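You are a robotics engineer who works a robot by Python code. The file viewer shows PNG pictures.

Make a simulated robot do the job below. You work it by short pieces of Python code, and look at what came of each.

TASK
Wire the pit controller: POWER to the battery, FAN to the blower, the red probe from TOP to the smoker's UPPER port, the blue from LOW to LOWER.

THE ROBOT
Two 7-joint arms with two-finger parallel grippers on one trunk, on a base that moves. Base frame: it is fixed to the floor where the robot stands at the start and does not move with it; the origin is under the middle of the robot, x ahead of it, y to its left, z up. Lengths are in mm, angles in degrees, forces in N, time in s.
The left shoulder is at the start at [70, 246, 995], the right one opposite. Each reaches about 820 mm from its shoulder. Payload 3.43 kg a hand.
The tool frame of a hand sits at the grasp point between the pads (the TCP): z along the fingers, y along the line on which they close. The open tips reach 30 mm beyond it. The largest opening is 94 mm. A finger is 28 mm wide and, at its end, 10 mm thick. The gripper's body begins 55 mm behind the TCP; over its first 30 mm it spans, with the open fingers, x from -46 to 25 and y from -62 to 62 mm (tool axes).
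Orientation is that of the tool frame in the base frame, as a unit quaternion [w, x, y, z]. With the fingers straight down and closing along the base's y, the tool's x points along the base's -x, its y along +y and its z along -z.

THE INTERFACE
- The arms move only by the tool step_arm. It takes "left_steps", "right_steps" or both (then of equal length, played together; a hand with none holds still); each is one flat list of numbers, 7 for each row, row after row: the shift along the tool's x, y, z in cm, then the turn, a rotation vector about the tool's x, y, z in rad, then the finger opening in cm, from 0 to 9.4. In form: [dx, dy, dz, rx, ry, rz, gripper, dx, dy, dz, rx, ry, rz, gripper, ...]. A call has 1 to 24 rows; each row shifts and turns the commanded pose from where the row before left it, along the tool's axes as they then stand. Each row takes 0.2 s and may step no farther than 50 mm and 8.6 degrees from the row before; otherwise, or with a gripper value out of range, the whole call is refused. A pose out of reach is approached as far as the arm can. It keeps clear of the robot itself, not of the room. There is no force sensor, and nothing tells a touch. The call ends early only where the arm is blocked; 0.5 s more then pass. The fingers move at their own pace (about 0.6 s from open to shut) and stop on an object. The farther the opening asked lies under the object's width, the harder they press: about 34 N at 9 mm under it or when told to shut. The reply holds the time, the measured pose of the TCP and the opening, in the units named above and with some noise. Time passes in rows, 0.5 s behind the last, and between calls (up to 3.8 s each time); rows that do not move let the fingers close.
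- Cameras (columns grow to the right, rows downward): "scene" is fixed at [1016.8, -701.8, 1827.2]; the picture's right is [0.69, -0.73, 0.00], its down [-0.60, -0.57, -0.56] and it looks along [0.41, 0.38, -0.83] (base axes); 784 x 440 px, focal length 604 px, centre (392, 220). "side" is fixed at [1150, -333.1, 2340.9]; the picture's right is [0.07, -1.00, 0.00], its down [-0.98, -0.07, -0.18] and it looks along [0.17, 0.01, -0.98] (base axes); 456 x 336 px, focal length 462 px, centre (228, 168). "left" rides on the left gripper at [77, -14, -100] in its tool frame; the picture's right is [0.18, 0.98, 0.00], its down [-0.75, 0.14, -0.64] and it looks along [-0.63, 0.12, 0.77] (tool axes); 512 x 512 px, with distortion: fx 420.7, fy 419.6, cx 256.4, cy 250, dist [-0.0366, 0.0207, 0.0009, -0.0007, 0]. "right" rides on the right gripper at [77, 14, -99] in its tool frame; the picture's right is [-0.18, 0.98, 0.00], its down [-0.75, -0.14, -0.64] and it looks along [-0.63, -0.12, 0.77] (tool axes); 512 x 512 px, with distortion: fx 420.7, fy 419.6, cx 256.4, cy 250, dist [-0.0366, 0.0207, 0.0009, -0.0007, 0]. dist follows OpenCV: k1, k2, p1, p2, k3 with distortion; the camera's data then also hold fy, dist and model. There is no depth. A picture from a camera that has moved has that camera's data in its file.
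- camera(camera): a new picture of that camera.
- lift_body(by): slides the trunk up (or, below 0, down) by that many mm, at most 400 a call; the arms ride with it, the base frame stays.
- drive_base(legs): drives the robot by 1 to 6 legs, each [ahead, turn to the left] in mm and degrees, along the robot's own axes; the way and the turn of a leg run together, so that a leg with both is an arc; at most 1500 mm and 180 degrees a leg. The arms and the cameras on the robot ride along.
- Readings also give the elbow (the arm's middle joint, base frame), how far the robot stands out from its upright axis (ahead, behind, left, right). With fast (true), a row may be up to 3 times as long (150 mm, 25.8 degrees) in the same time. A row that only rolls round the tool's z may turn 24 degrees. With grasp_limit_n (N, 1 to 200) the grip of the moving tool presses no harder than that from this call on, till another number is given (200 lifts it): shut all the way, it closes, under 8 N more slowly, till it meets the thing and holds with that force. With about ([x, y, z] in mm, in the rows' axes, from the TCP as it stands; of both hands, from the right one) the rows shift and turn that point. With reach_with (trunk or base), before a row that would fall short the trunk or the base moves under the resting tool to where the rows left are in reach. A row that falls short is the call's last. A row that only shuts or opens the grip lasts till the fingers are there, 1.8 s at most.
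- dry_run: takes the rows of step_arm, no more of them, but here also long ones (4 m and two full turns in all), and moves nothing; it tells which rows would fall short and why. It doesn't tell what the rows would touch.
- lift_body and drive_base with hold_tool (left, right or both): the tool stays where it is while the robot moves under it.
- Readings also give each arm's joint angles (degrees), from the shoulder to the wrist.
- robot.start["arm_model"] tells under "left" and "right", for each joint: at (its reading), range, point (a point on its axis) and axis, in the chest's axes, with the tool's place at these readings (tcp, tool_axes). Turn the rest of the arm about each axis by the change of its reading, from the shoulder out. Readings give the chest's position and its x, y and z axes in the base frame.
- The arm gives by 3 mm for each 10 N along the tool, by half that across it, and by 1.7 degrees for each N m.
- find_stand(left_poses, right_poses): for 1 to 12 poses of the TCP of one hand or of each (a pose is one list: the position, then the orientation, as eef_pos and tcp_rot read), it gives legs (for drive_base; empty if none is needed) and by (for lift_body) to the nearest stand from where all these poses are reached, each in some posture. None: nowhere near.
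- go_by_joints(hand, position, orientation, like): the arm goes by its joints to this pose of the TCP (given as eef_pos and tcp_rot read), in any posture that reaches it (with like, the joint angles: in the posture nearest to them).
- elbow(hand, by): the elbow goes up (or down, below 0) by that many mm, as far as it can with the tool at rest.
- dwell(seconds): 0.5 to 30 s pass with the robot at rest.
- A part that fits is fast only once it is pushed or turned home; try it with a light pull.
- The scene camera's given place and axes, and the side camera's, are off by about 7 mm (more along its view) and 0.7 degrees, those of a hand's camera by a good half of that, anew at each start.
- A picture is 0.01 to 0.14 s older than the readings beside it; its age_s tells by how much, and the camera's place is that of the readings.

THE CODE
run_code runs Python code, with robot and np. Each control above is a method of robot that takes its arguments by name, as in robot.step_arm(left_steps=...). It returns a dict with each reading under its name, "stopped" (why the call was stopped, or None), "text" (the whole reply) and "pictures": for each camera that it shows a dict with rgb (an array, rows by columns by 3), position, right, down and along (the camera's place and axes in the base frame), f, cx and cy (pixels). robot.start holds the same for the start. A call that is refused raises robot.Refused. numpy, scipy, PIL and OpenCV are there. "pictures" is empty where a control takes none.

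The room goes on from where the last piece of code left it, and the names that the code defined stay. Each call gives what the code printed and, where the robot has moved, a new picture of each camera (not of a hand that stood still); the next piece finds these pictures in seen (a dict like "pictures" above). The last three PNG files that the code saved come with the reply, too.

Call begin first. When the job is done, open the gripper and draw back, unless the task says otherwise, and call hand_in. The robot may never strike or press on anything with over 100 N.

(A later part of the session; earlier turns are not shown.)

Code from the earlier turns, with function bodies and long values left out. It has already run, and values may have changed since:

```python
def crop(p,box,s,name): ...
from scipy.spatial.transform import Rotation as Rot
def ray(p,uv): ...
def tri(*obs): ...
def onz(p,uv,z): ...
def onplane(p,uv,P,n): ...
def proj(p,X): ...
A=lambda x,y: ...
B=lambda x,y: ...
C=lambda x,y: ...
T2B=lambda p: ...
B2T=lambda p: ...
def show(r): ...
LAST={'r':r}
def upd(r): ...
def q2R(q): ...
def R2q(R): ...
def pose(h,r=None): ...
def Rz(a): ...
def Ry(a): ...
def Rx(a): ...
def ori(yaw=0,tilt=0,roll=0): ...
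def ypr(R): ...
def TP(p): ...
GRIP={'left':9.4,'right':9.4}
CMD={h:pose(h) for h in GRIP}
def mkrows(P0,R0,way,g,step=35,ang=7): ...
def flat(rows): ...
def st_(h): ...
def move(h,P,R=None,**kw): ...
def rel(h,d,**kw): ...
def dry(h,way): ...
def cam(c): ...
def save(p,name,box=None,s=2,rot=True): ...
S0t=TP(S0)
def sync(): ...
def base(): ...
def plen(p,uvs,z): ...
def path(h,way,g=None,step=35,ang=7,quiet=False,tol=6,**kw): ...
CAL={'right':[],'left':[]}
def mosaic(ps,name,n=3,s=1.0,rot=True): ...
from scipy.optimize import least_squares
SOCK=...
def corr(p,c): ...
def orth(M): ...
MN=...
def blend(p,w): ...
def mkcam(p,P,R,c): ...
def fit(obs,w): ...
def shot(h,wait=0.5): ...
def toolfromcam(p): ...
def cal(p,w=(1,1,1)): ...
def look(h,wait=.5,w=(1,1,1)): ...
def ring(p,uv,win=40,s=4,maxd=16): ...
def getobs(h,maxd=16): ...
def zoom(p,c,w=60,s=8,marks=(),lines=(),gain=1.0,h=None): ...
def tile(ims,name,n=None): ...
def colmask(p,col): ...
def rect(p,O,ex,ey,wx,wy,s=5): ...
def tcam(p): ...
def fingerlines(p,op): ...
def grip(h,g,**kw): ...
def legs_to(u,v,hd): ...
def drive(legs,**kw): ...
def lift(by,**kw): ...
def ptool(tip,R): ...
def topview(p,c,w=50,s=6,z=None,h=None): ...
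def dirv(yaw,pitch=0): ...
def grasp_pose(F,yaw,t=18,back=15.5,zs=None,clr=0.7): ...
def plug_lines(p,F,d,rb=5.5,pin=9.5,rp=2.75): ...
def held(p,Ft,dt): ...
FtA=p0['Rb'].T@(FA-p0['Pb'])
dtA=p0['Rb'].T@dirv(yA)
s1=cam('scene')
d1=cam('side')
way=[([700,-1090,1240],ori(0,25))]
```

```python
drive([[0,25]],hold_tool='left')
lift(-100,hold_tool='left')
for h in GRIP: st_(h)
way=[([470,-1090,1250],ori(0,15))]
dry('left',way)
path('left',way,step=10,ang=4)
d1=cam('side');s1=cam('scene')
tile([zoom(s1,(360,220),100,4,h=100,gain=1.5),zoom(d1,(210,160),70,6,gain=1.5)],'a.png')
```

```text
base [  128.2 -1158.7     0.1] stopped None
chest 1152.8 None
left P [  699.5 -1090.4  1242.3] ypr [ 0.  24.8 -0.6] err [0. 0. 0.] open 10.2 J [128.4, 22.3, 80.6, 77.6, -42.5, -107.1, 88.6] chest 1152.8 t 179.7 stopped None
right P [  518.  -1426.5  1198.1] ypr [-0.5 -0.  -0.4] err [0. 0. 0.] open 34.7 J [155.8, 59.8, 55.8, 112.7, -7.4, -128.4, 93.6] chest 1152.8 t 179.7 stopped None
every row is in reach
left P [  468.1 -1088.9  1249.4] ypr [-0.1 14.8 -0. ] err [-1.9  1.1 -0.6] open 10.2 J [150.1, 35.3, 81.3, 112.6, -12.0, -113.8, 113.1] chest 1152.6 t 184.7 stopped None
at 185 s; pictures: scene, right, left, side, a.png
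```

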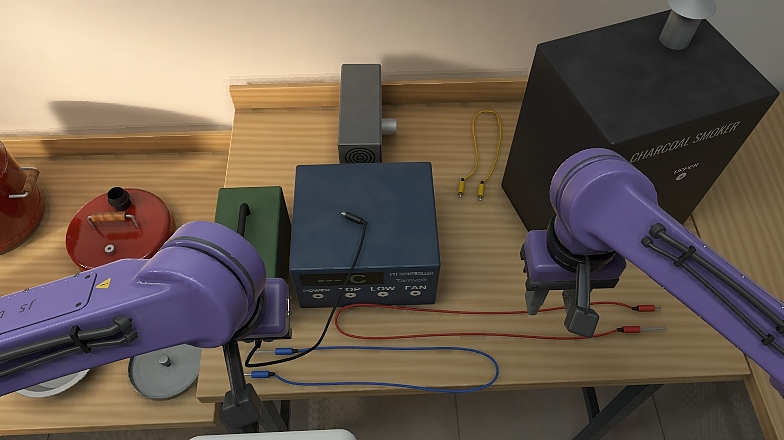

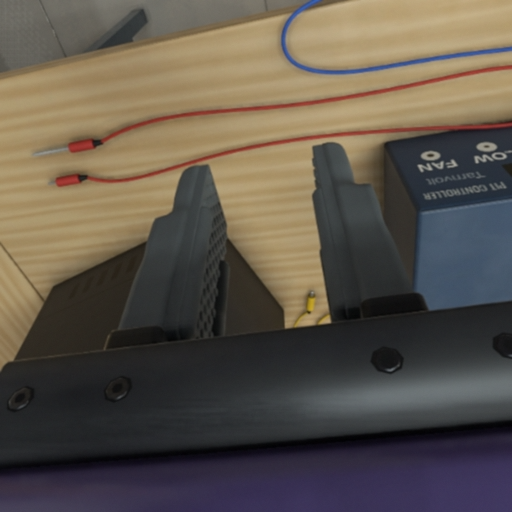

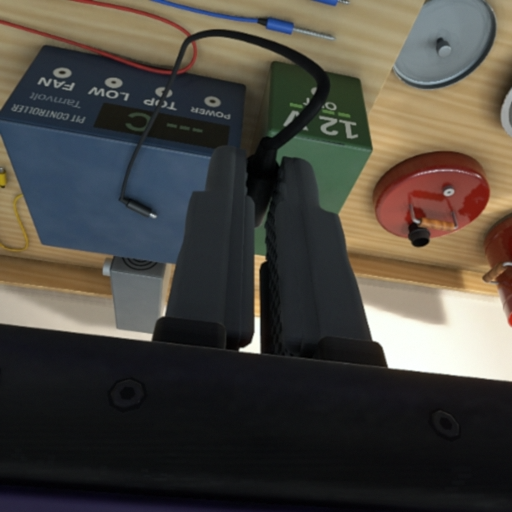

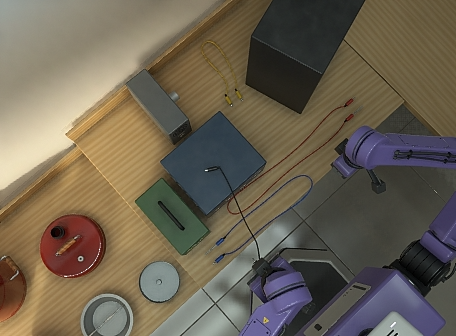

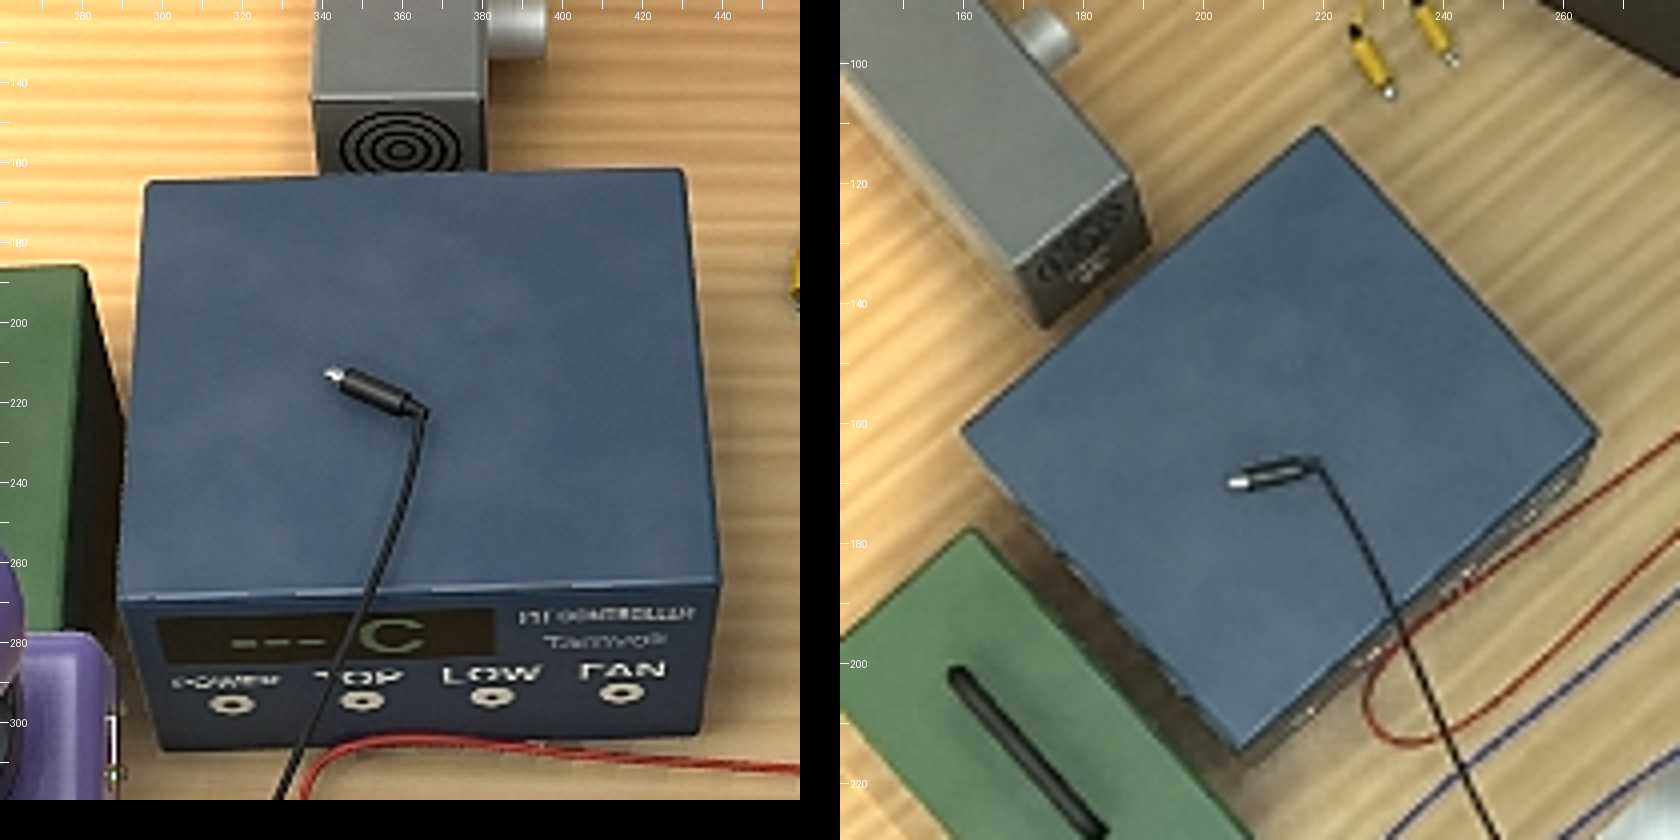

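```python
R=ori(30,5)
way=[([650,-1300,1180],ori(20,5)),([745,-1195,1130],ori(45,0))]
dry('right',way)
path('right',way,g=6)
pA=look('right')
R=ori(62,18)
move('right',ptool([760,-1195,1050],R),R)
pB=look('right')
tile([topview(p,(770,-1180),45,8,z=1003.5) for p in (pA,pB)],'a.png')
```

```text
every row is in reach
right P [  744.1 -1193.5  1128.9] ypr [44.8 -0.1  0.2] err [-0.9  1.5 -1.1] open 59.4 J [112.3, -1.4, 74.5, 37.2, -21.6, -122.1, 34.6] chest 1154.2 t 187.6 stopped None
right P [  756.  -1203.   1077.9] ypr [62.1 18.  -0.4] err [ 0.4  0.2 -0.6] open 59.4 J [105.7, 17.9, 82.5, 63.8, -43.3, -91.8, 10.2] chest 1154.1 t 189.6 stopped None
at 190 s; pictures: scene, right, side, a.png
```

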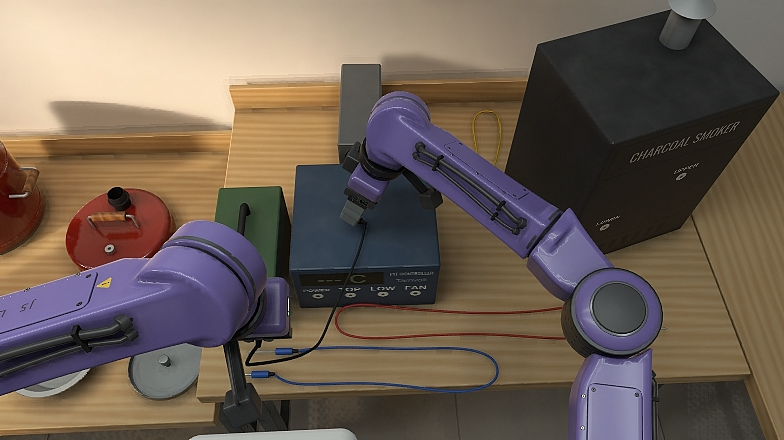

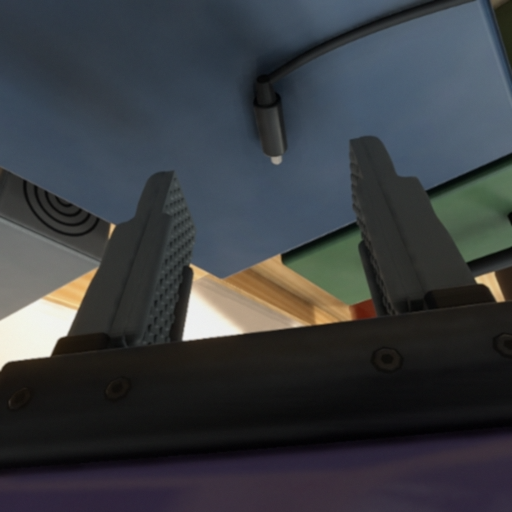

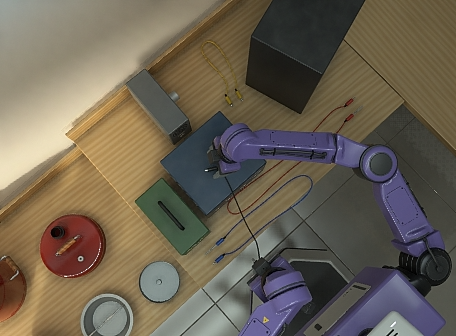

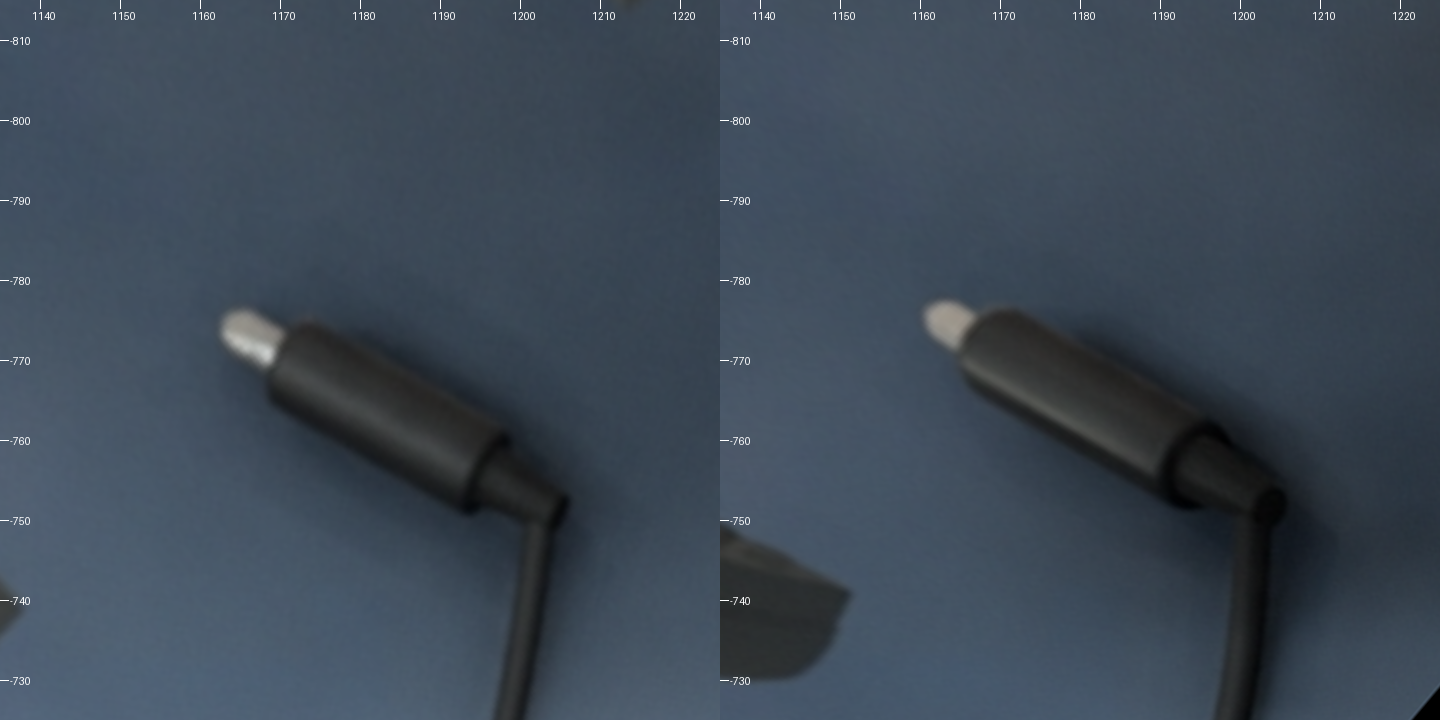

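```python
def tv2uv(p,px,py,c,w,s,z,h=None):
    h=h or w
    v=-((-c[1]-w)+px/s);u=-((-c[0]-h)+py/s);return proj(p,[u,v,z])
c0=(770,-1180)
for nm,a,b in (('end',(558,508),(1270-720,503)),('rear',(487,474),(1197-720,465)),('tipball',(238,326),(942-720,318))):
    print(nm,tri((pA,tv2uv(pA,*a,c0,45,8,1003.5)),(pB,tv2uv(pB,*b,c0,45,8,1003.5))))
print('corner',onplane(pB,(225,278),np.array([882.5,-1087,0]),np.array([1,0,0])))
FB=np.array([769.8,-1172,1005.]);yB=60.5
tile([zoom(p,proj(p,FB-dirv(yB)*14),55,7,lines=plug_lines(p,FB,dirv(yB)),gain=1.8) for p in(pA,pB)],'a.png')
```

```text
end (array([  751. , -1205.2,  1005.9]), [0.2, 0.2])
rear (array([  755.2, -1196.5,  1006.4]), [0.4, 0.4])
tipball (array([  772.9, -1166. ,  1007.3]), [0.2, 0.2])
corner [  882.5 -1082.7   996.7]
at 190 s; pictures: a.png
```

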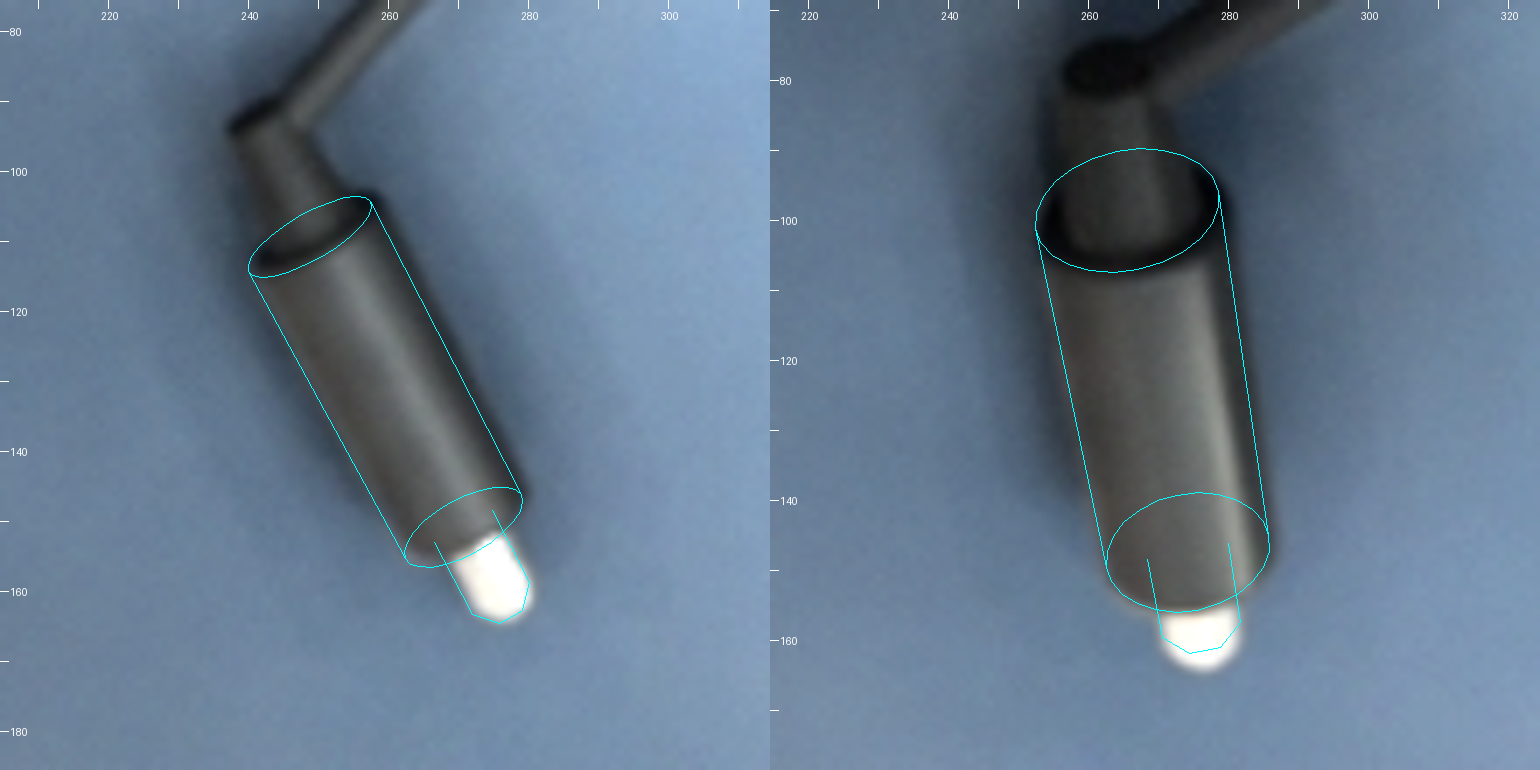

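```python
FB=np.array([769.5,-1172.3,1005.5]);yB=60.5
def pick(h,F,yaw,t=18,back=15.5,zs=None,op=2.6,dz=-0.8,pre=22,rb=5.5,pin=9.5,rp=2.75,close=True):
    Pg,Rg=grasp_pose(F,yaw,t,back,zs)
    move(h,Pg+[0,0,pre],Rg,g=op,quiet=True)
    p=look(h);e=p['Pb']-CMD[h][0];print('pre err',e)
    move(h,Pg+[0,0,dz]-0.7*e,Rg,step=8,quiet=True)
    p0=look(h);print('at grasp',p0['Pb']-Pg,ypr(p0['Rb']))
    Ft=p0['Rb'].T@(F-p0['Pb']);print('Ft',Ft);Ft[1]=0;dt=np.array([-np.cos(np.radians(t)),0,np.sin(np.radians(t))])
    ps=[p0]
    if close:
        grip(h,0.0);ps.append(look(h));rel(h,[0,0,30],step=10);ps.append(look(h))
    tile([zoom(p,(256,190),60,5,h=80,lines=plug_lines(p,*held(p,Ft,dt),rb,pin,rp),gain=1.6) for p in ps],'a.png')
    return Ft,dt
HELD={'left':(FtA,dtA)}
HELD['right']=pick('right',FB,yB,zs=1000)
```

```text
pre err [-0.2  0.6 -0.5]
at grasp [ 0.3  0.1 -0.3] [60.4 17.9 -0.2]
Ft [-14.8   0.3  34. ]
right opening 10.5 None
right P [  757.4 -1193.7  1062.3] ypr [60.4 18.  -0.2] err [-0.   0.6 -0.8] open 10.5 J [104.7, 16.8, 81.3, 63.6, -44.9, -89.3, 11.3] chest 1154.5 t 195.4 stopped None
at 196 s; pictures: scene, right, side, a.png
```

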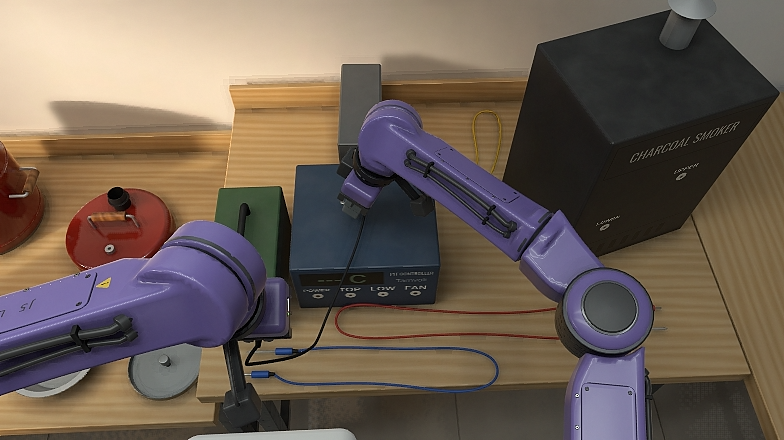

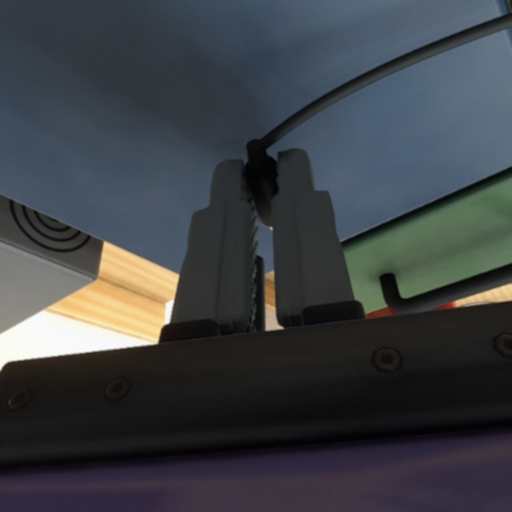

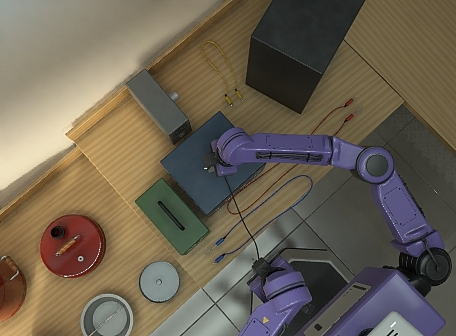

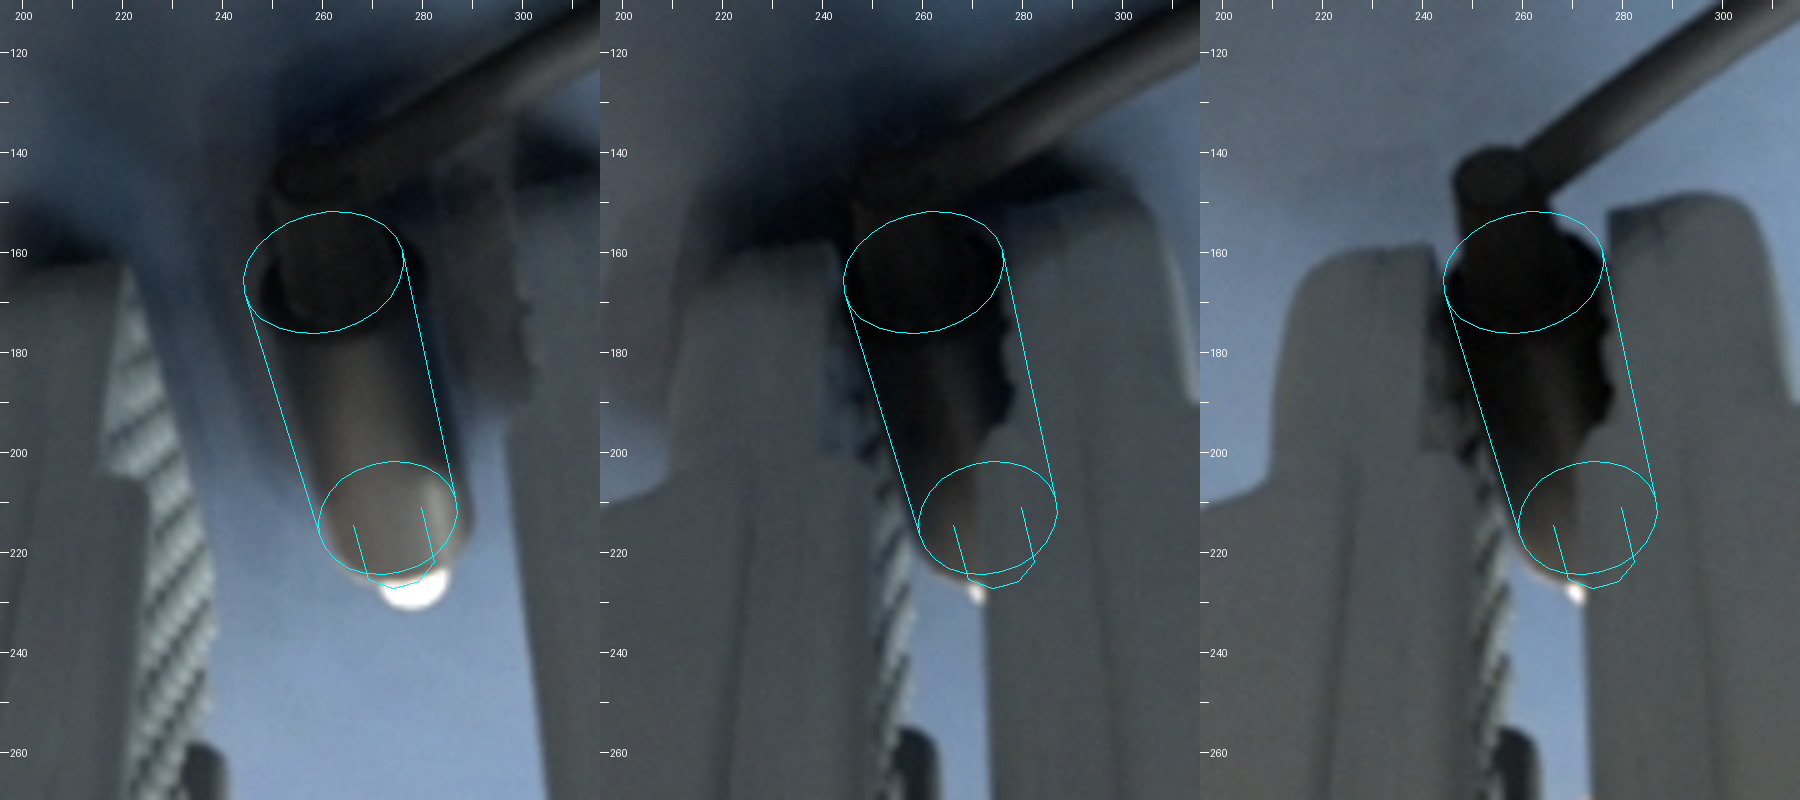

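```python
def viewpose(h,X,R,uv,dist):
    q=tcam(CAL[h][0]);o,d=ray(q,uv)
    return np.asarray(X,float)-R@(o+d*dist)
def plugpose(h,F,yaw,t=None,pitch=0):
    Ft,dt=HELD[h];tt=np.degrees(np.arctan2(dt[2],-dt[0]));R=ori(yaw,tt+pitch)
    return np.asarray(F,float)-R@Ft,R
path('right',[([700,-1250,1120],ori(50,25))],step=15,ang=5,quiet=True)
X=np.array([590,-1010,1080.])
Pl,Rl=plugpose('left',X,0)
move('left',Pl,Rl,step=15,ang=5)
R=ori(70,45);Pr=viewpose('right',X,R,(130,150),290);print(Pr)
dry('right',[(Pr,R)])
move('right',Pr,R,step=15,ang=5)
pr_=look('right');pl_=look('left')
F,d=held(pl_,*HELD['left'])
box=[pl_['Pb']+pl_['Rb']@np.array(x) for x in [(-46,-62,-85),(-46,-62,-55),(25,-62,-55),(25,-62,-85)]]
fin=[pl_['Pb']+pl_['Rb']@np.array(x) for x in [(-14,-15,0),(-14,-15,30),(14,-15,30),(14,-15,0)]]
tile([zoom(pr_,proj(pr_,F-8*d),55,8,lines=plug_lines(pr_,F,d)+[proj(pr_,fin)],gain=1.5),zoom(pr_,(150,190),150,3,lines=[proj(pr_,box)],gain=1.5)],'a.png')
```

```text
left P [  565.1 -1010.2  1105.2] ypr [-0.1 18.   0. ] err [-0.4 -0.2 -2.1] open 10.2 J [128.9, 51.7, 73.8, 124.0, -48.2, -100.3, 100.8] chest 1153.8 t 201.0 stopped None
[  460.8 -1093.6  1165.2]
every row is in reach
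right P [  461.  -1092.6  1164.6] ypr [69.8 45.1 -0.1] err [ 0.3  1.  -0.6] open 10.5 J [120.6, 36.0, 92.7, 129.7, -64.7, -58.1, 48.1] chest 1154.0 t 205.7 stopped None
at 207 s; pictures: scene, right, left, side, a.png
```

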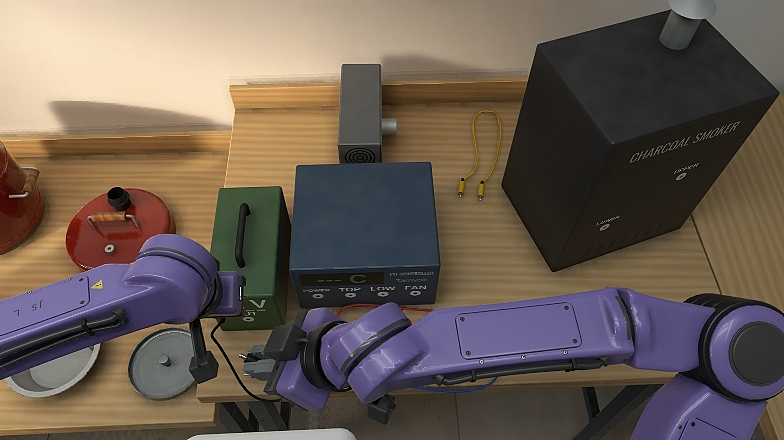

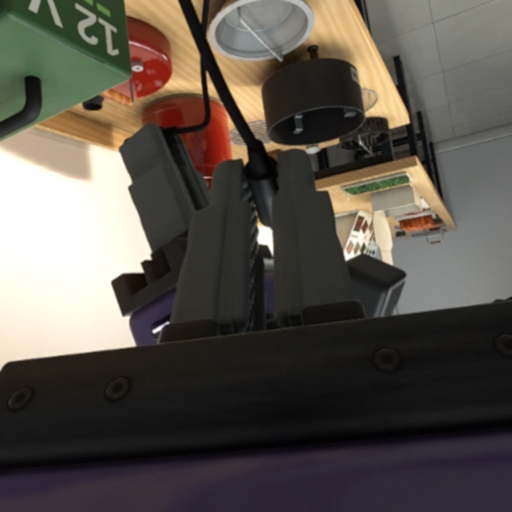

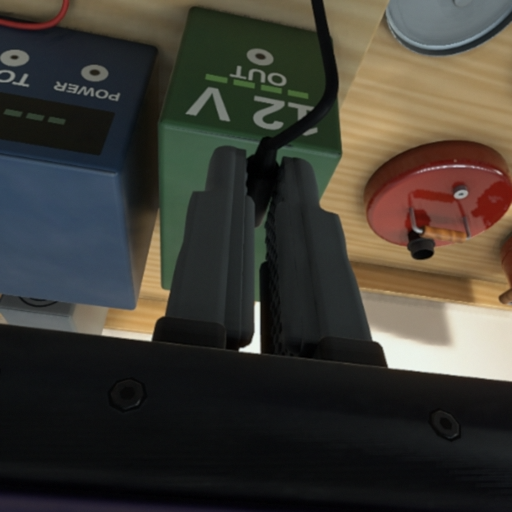

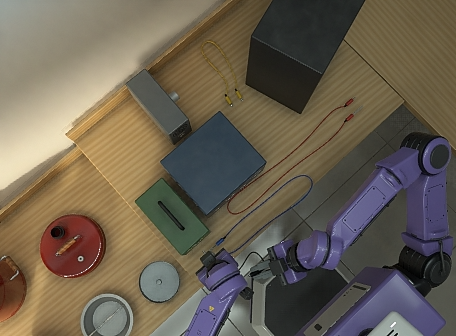

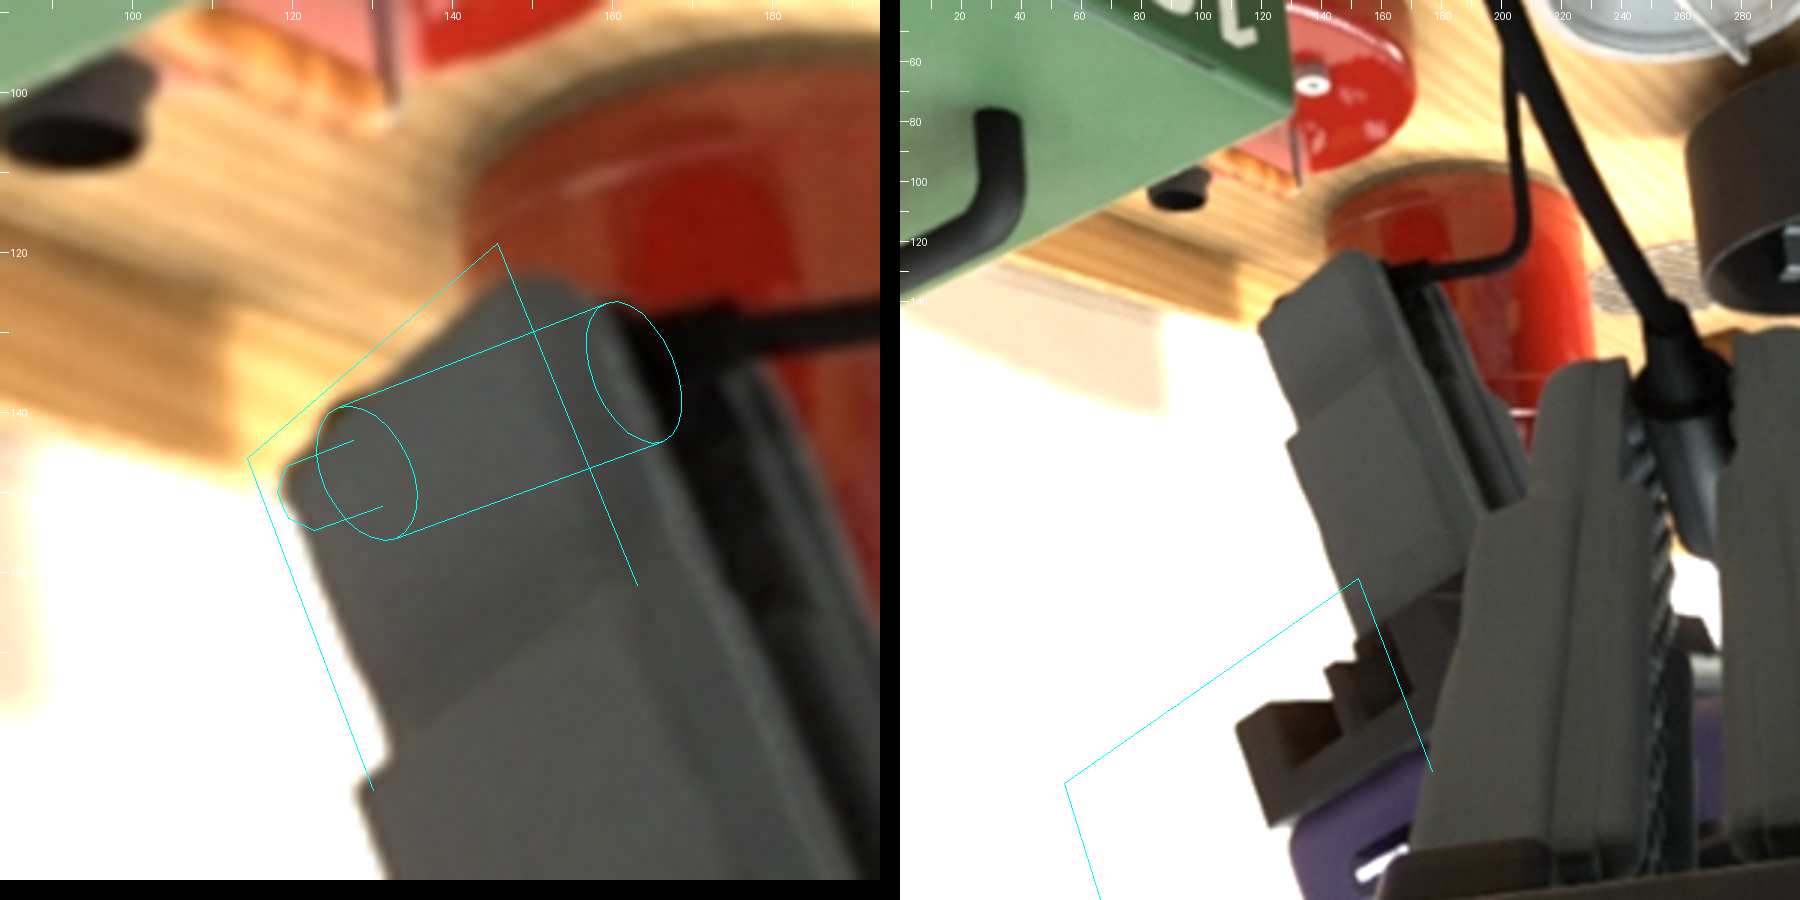

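```python
ims=[];VW=[]
for yw in (-42,-90):
    Pl,Rl=plugpose('left',X+[15,0,0],yw)
    dry('left',[(Pl,Rl)])
    move('left',Pl,Rl,step=15,ang=5)
    pr_=look('right');pl_=look('left',0);VW.append((pr_,pl_))
    F,d=held(pl_,*HELD['left'])
    box=[pl_['Pb']+pl_['Rb']@np.array(x) for x in [(-46,-8,-85),(-46,-8,-55),(25,-8,-55),(25,-8,-85)]]
    ims+=[zoom(pr_,proj(pr_,F-8*d),45,7,lines=plug_lines(pr_,F,d),gain=1.3),zoom(pr_,(130,200),130,2.4,lines=[proj(pr_,box)],gain=1.5)]
tile(ims,'a.png',2)
```

```text
every row is in reach
left P [ 587.  -993.  1106.5] ypr [-41.7  17.8  -0.1] err [ 0.2  0.5 -0.8] open 10.2 J [118.6, 59.2, 82.0, 118.6, -45.3, -96.9, 47.7] chest 1151.4 t 209.2 stopped None
every row is in reach
left P [ 605.9 -984.4 1106.3] ypr [-90.1  17.8  -0.2] err [ 0.9  1.1 -1. ] open 10.2 J [108.6, 55.9, 89.8, 105.0, -30.6, -106.7, -4.4] chest 1152.2 t 212.3 stopped None
at 213 s; pictures: scene, left, side, a.png
```

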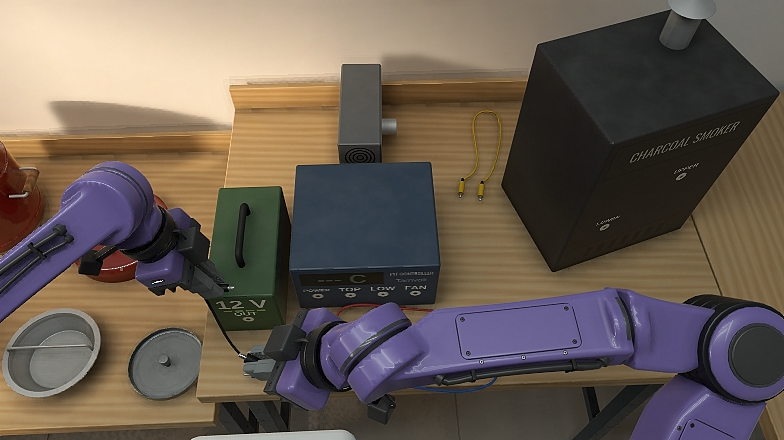

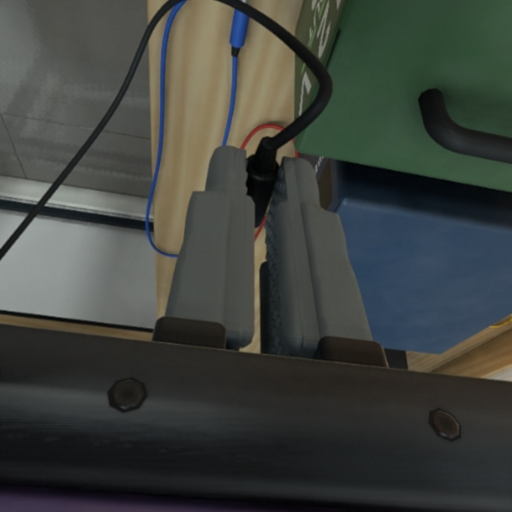

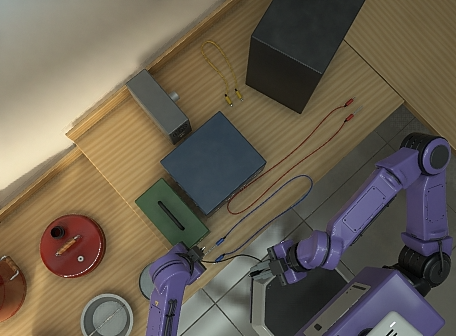

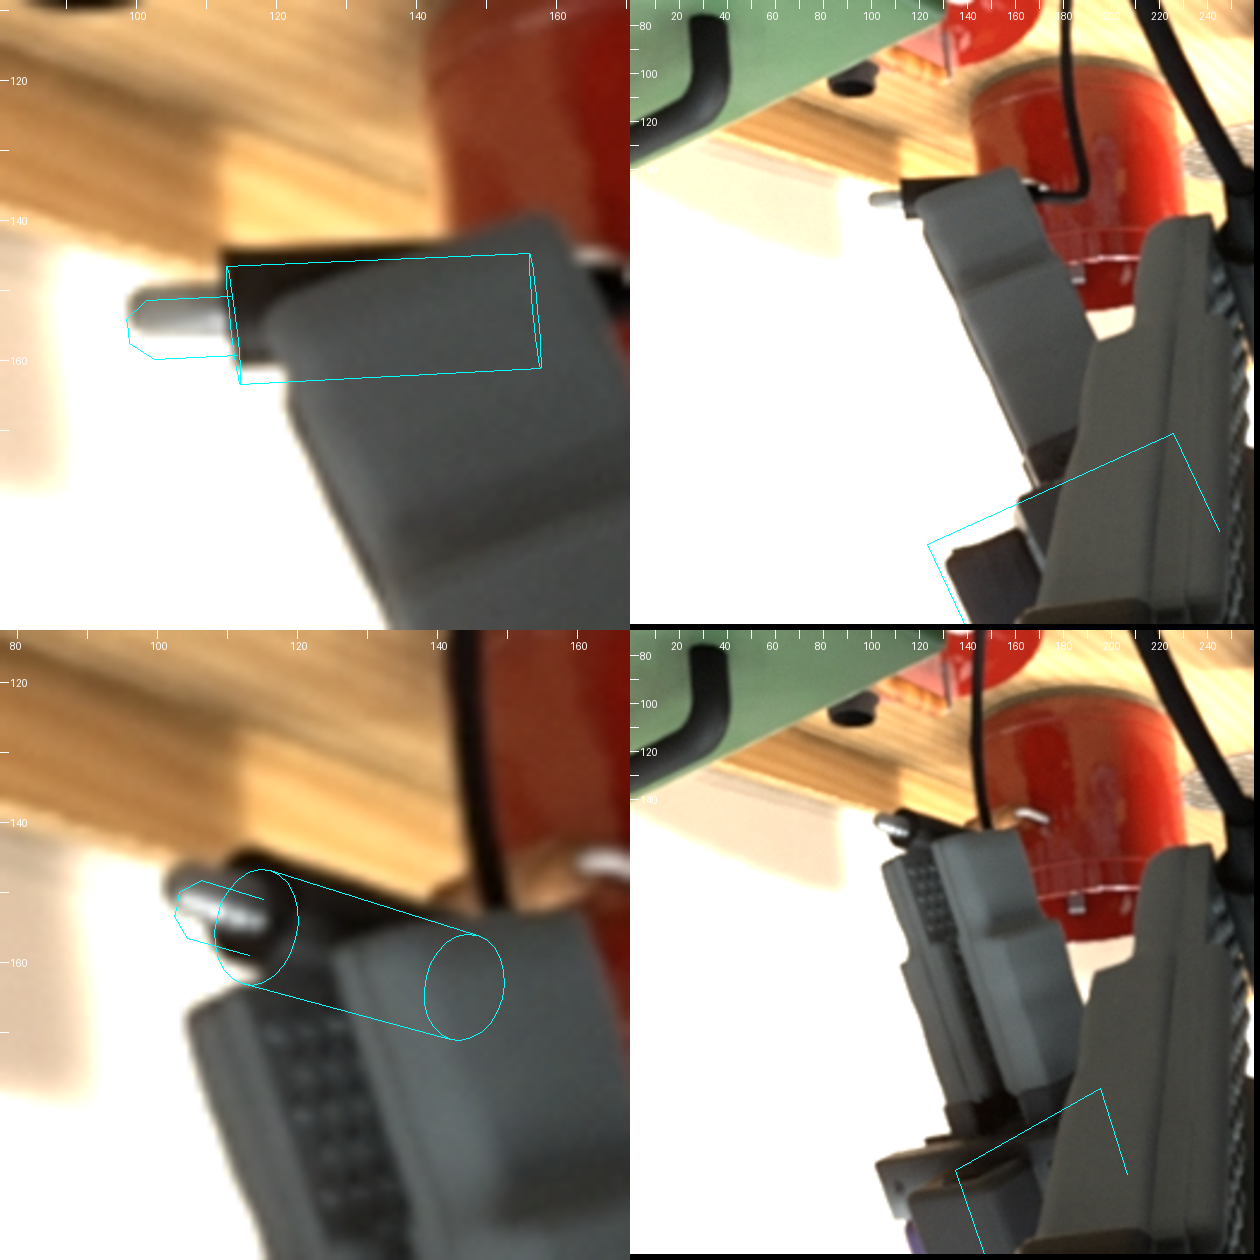

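```python
def boxpts(xr,yr,zr,s=8):
    g=[np.linspace(a,b,max(2,int(np.ceil((b-a)/s))+1)) for a,b in(xr,yr,zr)]
    G=np.array(np.meshgrid(*g,indexing='ij')).reshape(3,-1).T
    m=np.zeros(len(G),bool)
    for k,(a,b) in enumerate((xr,yr,zr)): m|=np.isclose(G[:,k],a)|np.isclose(G[:,k],b)
    return G[m]
def handpts(h,op):
    s=1 if h=='right' else -1;o=op/2;parts={}
    parts['finger']=np.vstack([boxpts((-14,14),(o,o+10),(10,30),5),boxpts((-14,14),(-o-10,-o),(10,30),5),boxpts((-14,14),(o,o+18),(-55,10)),boxpts((-14,14),(-o-18,-o),(-55,10))])
    parts['body']=boxpts((-46,25),(-62,62),(-135,-55))
    parts['cam']=boxpts((55,112),(14*s-25,14*s+25),(-138,-82))
    a=np.random.RandomState(0).randn(400,3);a/=np.linalg.norm(a,axis=1)[:,None]
    parts['wrist']=a*68+[0,0,-195]
    return parts
ENV={'table':([840,-1380,461],[319,460,400],0),'bat':([739.5,-1005,925],[106,53,65],.4),'handle':([742,-1005,1005],[60,7,22],0),'ctl':([776.3,-1202,930],[106.3,119,70],-.66),
     'blower':([1031,-1198,932],[105,40,71],-1.5),'nozzle':([1040,-1252,935],[16,16,16],0),'smoker':([0,0,0],[1,1,1],0),'wall':([1200,-1300,1200],[45,1500,1200],0)}
print('smoker FR',onz(S0t,B(818,640),849),'top',onz(S0t,B(1155,180),1204),onz(S0t,B(587,351),1204))
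def setsmoker(FL,yaw,w=265,dp=208):
    c=np.array([*FL,0.])+dirv(yaw)*dp/2+dirv(yaw-90)*w/2;c[2]=861+178;ENV['smoker']=(c,[dp/2,w/2,178],yaw)
setsmoker((727,-1545),18.6)
def sdbox(X,b):
    q=np.abs((X-np.array(b[0],float))@Rz(b[2]))-np.array(b[1],float)
    return np.linalg.norm(np.maximum(q,0),axis=1)+np.minimum(q.max(axis=1),0)
from scipy.spatial import cKDTree
def clear(h,P,R,op=12,other=True,lim=25,oth=None):
    out={}
    parts=handpts(h,op)
    if other:
        o='left' if h=='right' else 'right';Po,Ro=oth or CMD[o]
        T=cKDTree(np.vstack(list(handpts(o,LAST['r'][o+'_opening']).values()))@Ro.T+Po)
    for n,X in parts.items():
        X=X@R.T+P
        for k,b in ENV.items():
            d=sdbox(X,b).min()
            if d<lim: out[n+'-'+k]=round(float(d),1)
        if other:
            d=T.query(X)[0].min()
            if d<lim+20: out[n+'-other']=round(float(d),1)
    return out
def clearway(h,way,op=12,lim=25,n=8):
    P0,R0=CMD[h];out={}
    for P1,R1 in way:
        rv=Rot.from_matrix(R0.T@R1).as_rotvec();P1=np.asarray(P1,float)
        for s in np.linspace(0,1,n+1)[1:]:
            for k,v in clear(h,P0+(P1-P0)*s,R0@Rot.from_rotvec(rv*s).as_matrix(),op,lim=lim).items(): out[k]=min(v,out.get(k,1e9))
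        P0,R0=P1,R1
    return out
yO=0.4
Pl,Rl=plugpose('left',SOCK['OUT']-dirv(yO)*15,yO)
print(Pl,clear('left',*plugpose('left',SOCK['OUT'],yO),other=False))
for yw,t,uv,D in[(80,45,(130,150),260),(90,45,(150,130),260),(85,45,(250,70),260),(75,40,(250,70),260),(70,40,(380,100),260),(60,45,(400,130),260),(60,45,(400,130),230),(65,35,(380,100),240)]:
    R=ori(yw,t);P=viewpose('right',SOCK['OUT'],R,uv,D);c=P+R@MN['right'][0];dd=(SOCK['OUT']-c)/D
    print(yw,t,uv,D,P,'cam',c,'az,el',np.degrees([np.arctan2(dd[1],dd[0]),np.arcsin(dd[2])]),clear('right',P,R,oth=(Pl,Rl)))
```

```text
smoker FR [  822.7 -1801.2   849. ] top [  824.4 -1805.   1204. ] [  739.1 -1539.7  1204. ]
[  594.  -1005.    937.5] {'finger-bat': 1.9, 'body-bat': 12.7}
80 45 (130, 150) 260 [  536.1 -1085.9   985. ] cam [  500.7 -1206.   1000.6] az,el [ 56.6 -20.3] {'finger-other': 3.0, 'body-other': 23.5}
90 45 (150, 130) 260 [  564.7 -1102.5   995. ] cam [  550.7 -1226.9  1010.5] az,el [ 69.5 -22.7] {'finger-other': 4.3, 'body-other': 41.6}
85 45 (250, 70) 260 [  618.4 -1103.1  1019.7] cam [  593.6 -1225.8  1035.2] az,el [ 79.7 -28.7] {'finger-bat': 23.3, 'finger-other': 4.3, 'body-other': 38.8}
75 40 (250, 70) 260 [  604.1 -1089.4  1027.9] cam [  558.9 -1204.2  1054.3] az,el [ 69.5 -33.6] {'finger-bat': 23.5, 'finger-other': 0.8, 'body-other': 6.5}
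70 40 (380, 100) 260 [  658.6 -1120.9  1000.8] cam [  603.5 -1231.3  1027.1] az,el [ 82.4 -26.7] {'finger-ctl': -12.7, 'finger-other': 36.2, 'body-other': 32.8}
60 45 (400, 130) 260 [  639.8 -1138.4   973.9] cam [  565.4 -1239.2   989.5] az,el [ 73.8 -17.7] {'finger-ctl': 1.7, 'body-ctl': 2.0}
60 45 (400, 130) 230 [  647.7 -1110.9   964.7] cam [  573.3 -1211.7   980.3] az,el [ 73.8 -17.7] {'finger-bat': 17.4, 'finger-ctl': -5.9, 'finger-other': 37.8, 'body-ctl': -5.7, 'body-other': 18.7}
65 35 (380, 100) 240 [  655.3 -1098.5   998.7] cam [  592.  -1201.2  1035.6] az,el [ 78.  -31.5] {'finger-bat': 7.1, 'finger-ctl': -8.4, 'finger-other': 20.3, 'body-other': 3.6}
at 213 s; pictures: none, as the robot has not moved
```

```python
def findview(h,X,az,el,oth,uvs=((120,160),(170,100),(256,60),(340,80),(400,130)),Ds=(260,290,320,350,390),op=12,lim=22,rolls=(0,)):
    res=[]
    for uv in uvs:
        q=tcam(CAL[h][0]);o,d=ray(q,uv)
        for roll in rolls:
            f=lambda x:ori(x[0],x[1],roll)@d-dirv(az,el)
            s=least_squares(f,[az,45]).x;R=ori(s[0],s[1],roll)
            for D in Ds:
                P=viewpose(h,X,R,uv,D);c=clear(h,P,R,op,lim=lim,oth=oth)
                if not c: res.append((D,uv,P,(round(s[0],1),round(s[1],1),roll)));break
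    return sorted(res,key=lambda r:r[0])
for az,el in((85,-20),(80,-20),(85,-12),(78,-14)):
    print(az,el)
    for r_ in findview('right',SOCK['OUT'],az,el,(Pl,Rl)): print('  ',r_)
```

```text
85 -20
   (290, (170, 100), array([  598. , -1147.5,  1008.1]), (np.float64(100.9), np.float64(51.6), 0))
   (320, (120, 160), array([  577.1, -1179.9,  1001.8]), (np.float64(109.4), np.float64(44.2), 0))
   (320, (256, 60), array([  623.5, -1176.2,  1025.9]), (np.float64(88.5), np.float64(54.9), 0))
80 -20
   (290, (120, 160), array([  566.9, -1146.6,   991.5]), (np.float64(104.4), np.float64(44.2), 0))
   (290, (170, 100), array([  585.7, -1143.9,  1008.1]), (np.float64(95.9), np.float64(51.6), 0))
   (290, (256, 60), array([  613.5, -1146.9,  1015.6]), (np.float64(83.5), np.float64(54.9), 0))
   (350, (340, 80), array([  626.4, -1209.5,  1026.4]), (np.float64(72.9), np.float64(50.6), 0))
85 -12
78 -14
   (290, (120, 160), array([  561.7, -1151.5,   977.2]), (np.float64(101.6), np.float64(50.7), 0))
   (290, (170, 100), array([  580.2, -1151.5,   993.1]), (np.float64(93.4), np.float64(57.8), 0))
   (350, (256, 60), array([  594.6, -1213.2,  1014.5]), (np.float64(81.4), np.float64(60.9), 0))
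   (390, (340, 80), array([  608.4, -1257.7,  1014.6]), (np.float64(71.2), np.float64(56.6), 0))
at 213 s; pictures: none, as the robot has not moved
```

```python
Rv=ori(104.4,44.2);Pv=np.array([566.9,-1146.6,991.5])
w1=[([520,-1190,1120],ori(80,45))]
print(clearway('right',w1));dry('right',w1+[(Pv,Rv)])
path('right',w1,step=15,ang=5)
w2=[plugpose('left',[585,-1005,1040],0),plugpose('left',[600,-1005,912],yO),(Pl,Rl)]
print(clearway('left',w2));dry('left',w2)
path('left',w2,step=15,ang=5)
print(clearway('right',[(Pv,Rv)]))
move('right',Pv,Rv,step=15,ang=5)
def ringlines(p,S,yaw,rs=(9.2,3.2)):
    e=dirv(yaw+90)
    return [proj(p,[S+r*(np.cos(a)*e+np.sin(a)*np.array([0,0,1])) for a in np.linspace(0,2*np.pi,33)]) for r in rs]
def both(h,S,yaw,rb=5.5,pin=9.5,rp=2.75,name='a.png',gain=1.5,w=40):
    o='left' if h=='right' else 'right'
    ph=look(h);po=look(o,0);F,d=held(ph,*HELD[h])
    print('F-S (ahead,left,up)',Rz(yaw).T@(F-S),'dir',np.degrees([np.arctan2(d[1],d[0]),np.arcsin(d[2])]),'cmd err',ph['Pb']-CMD[h][0])
    c=(proj(po,F)+proj(po,S))/2
    L=plug_lines(po,F,d,rb,pin,rp)+ringlines(po,S,yaw,(9.2,))
    tile([zoom(po,c,w,320/w,gain=gain),zoom(po,c,w,320/w,lines=L,marks=[proj(po,S)],gain=gain),zoom(ph,(256,225),80,4,lines=ringlines(ph,S,yaw,(9.2,))+plug_lines(ph,F,d,rb,pin,rp)[:2],gain=gain)],name)
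    return ph,po
ph,po=both('left',SOCK['OUT'],yO)
```

```text
{}
every row is in reach
right P [  520.7 -1190.   1119.3] ypr [79.9 45.2  0. ] err [ 0.7  0.  -0.7] open 10.5 J [104.5, 55.9, 94.1, 128.6, -51.6, -61.4, 9.1] chest 1152.9 t 215.2 stopped None
{'finger-bat': 16.9, 'body-bat': 18.9}
every row is in reach
left P [  594.3 -1003.9   937.4] ypr [ 0.4 17.5 -0.2] err [ 0.3  1.2 -0.1] open 10.2 J [106.8, 50.7, 66.3, 123.3, -80.6, -83.2, 99.9] chest 1153.0 t 222.0 stopped None
{}
right P [  567.1 -1145.8   989.8] ypr [104.2  44.3  -0.3] err [ 0.2  0.8 -1.7] open 10.5 J [85.3, 39.6, 91.3, 106.3, -45.3, -65.3, -29.9] chest 1151.1 t 224.9 stopped None
F-S (ahead,left,up) [-15.1  -0.1  -0.3] dir [ 0.4 -0.1] cmd err [-0.  -0.1 -0.2]
at 225 s; pictures: scene, right, left, side, a.png
```

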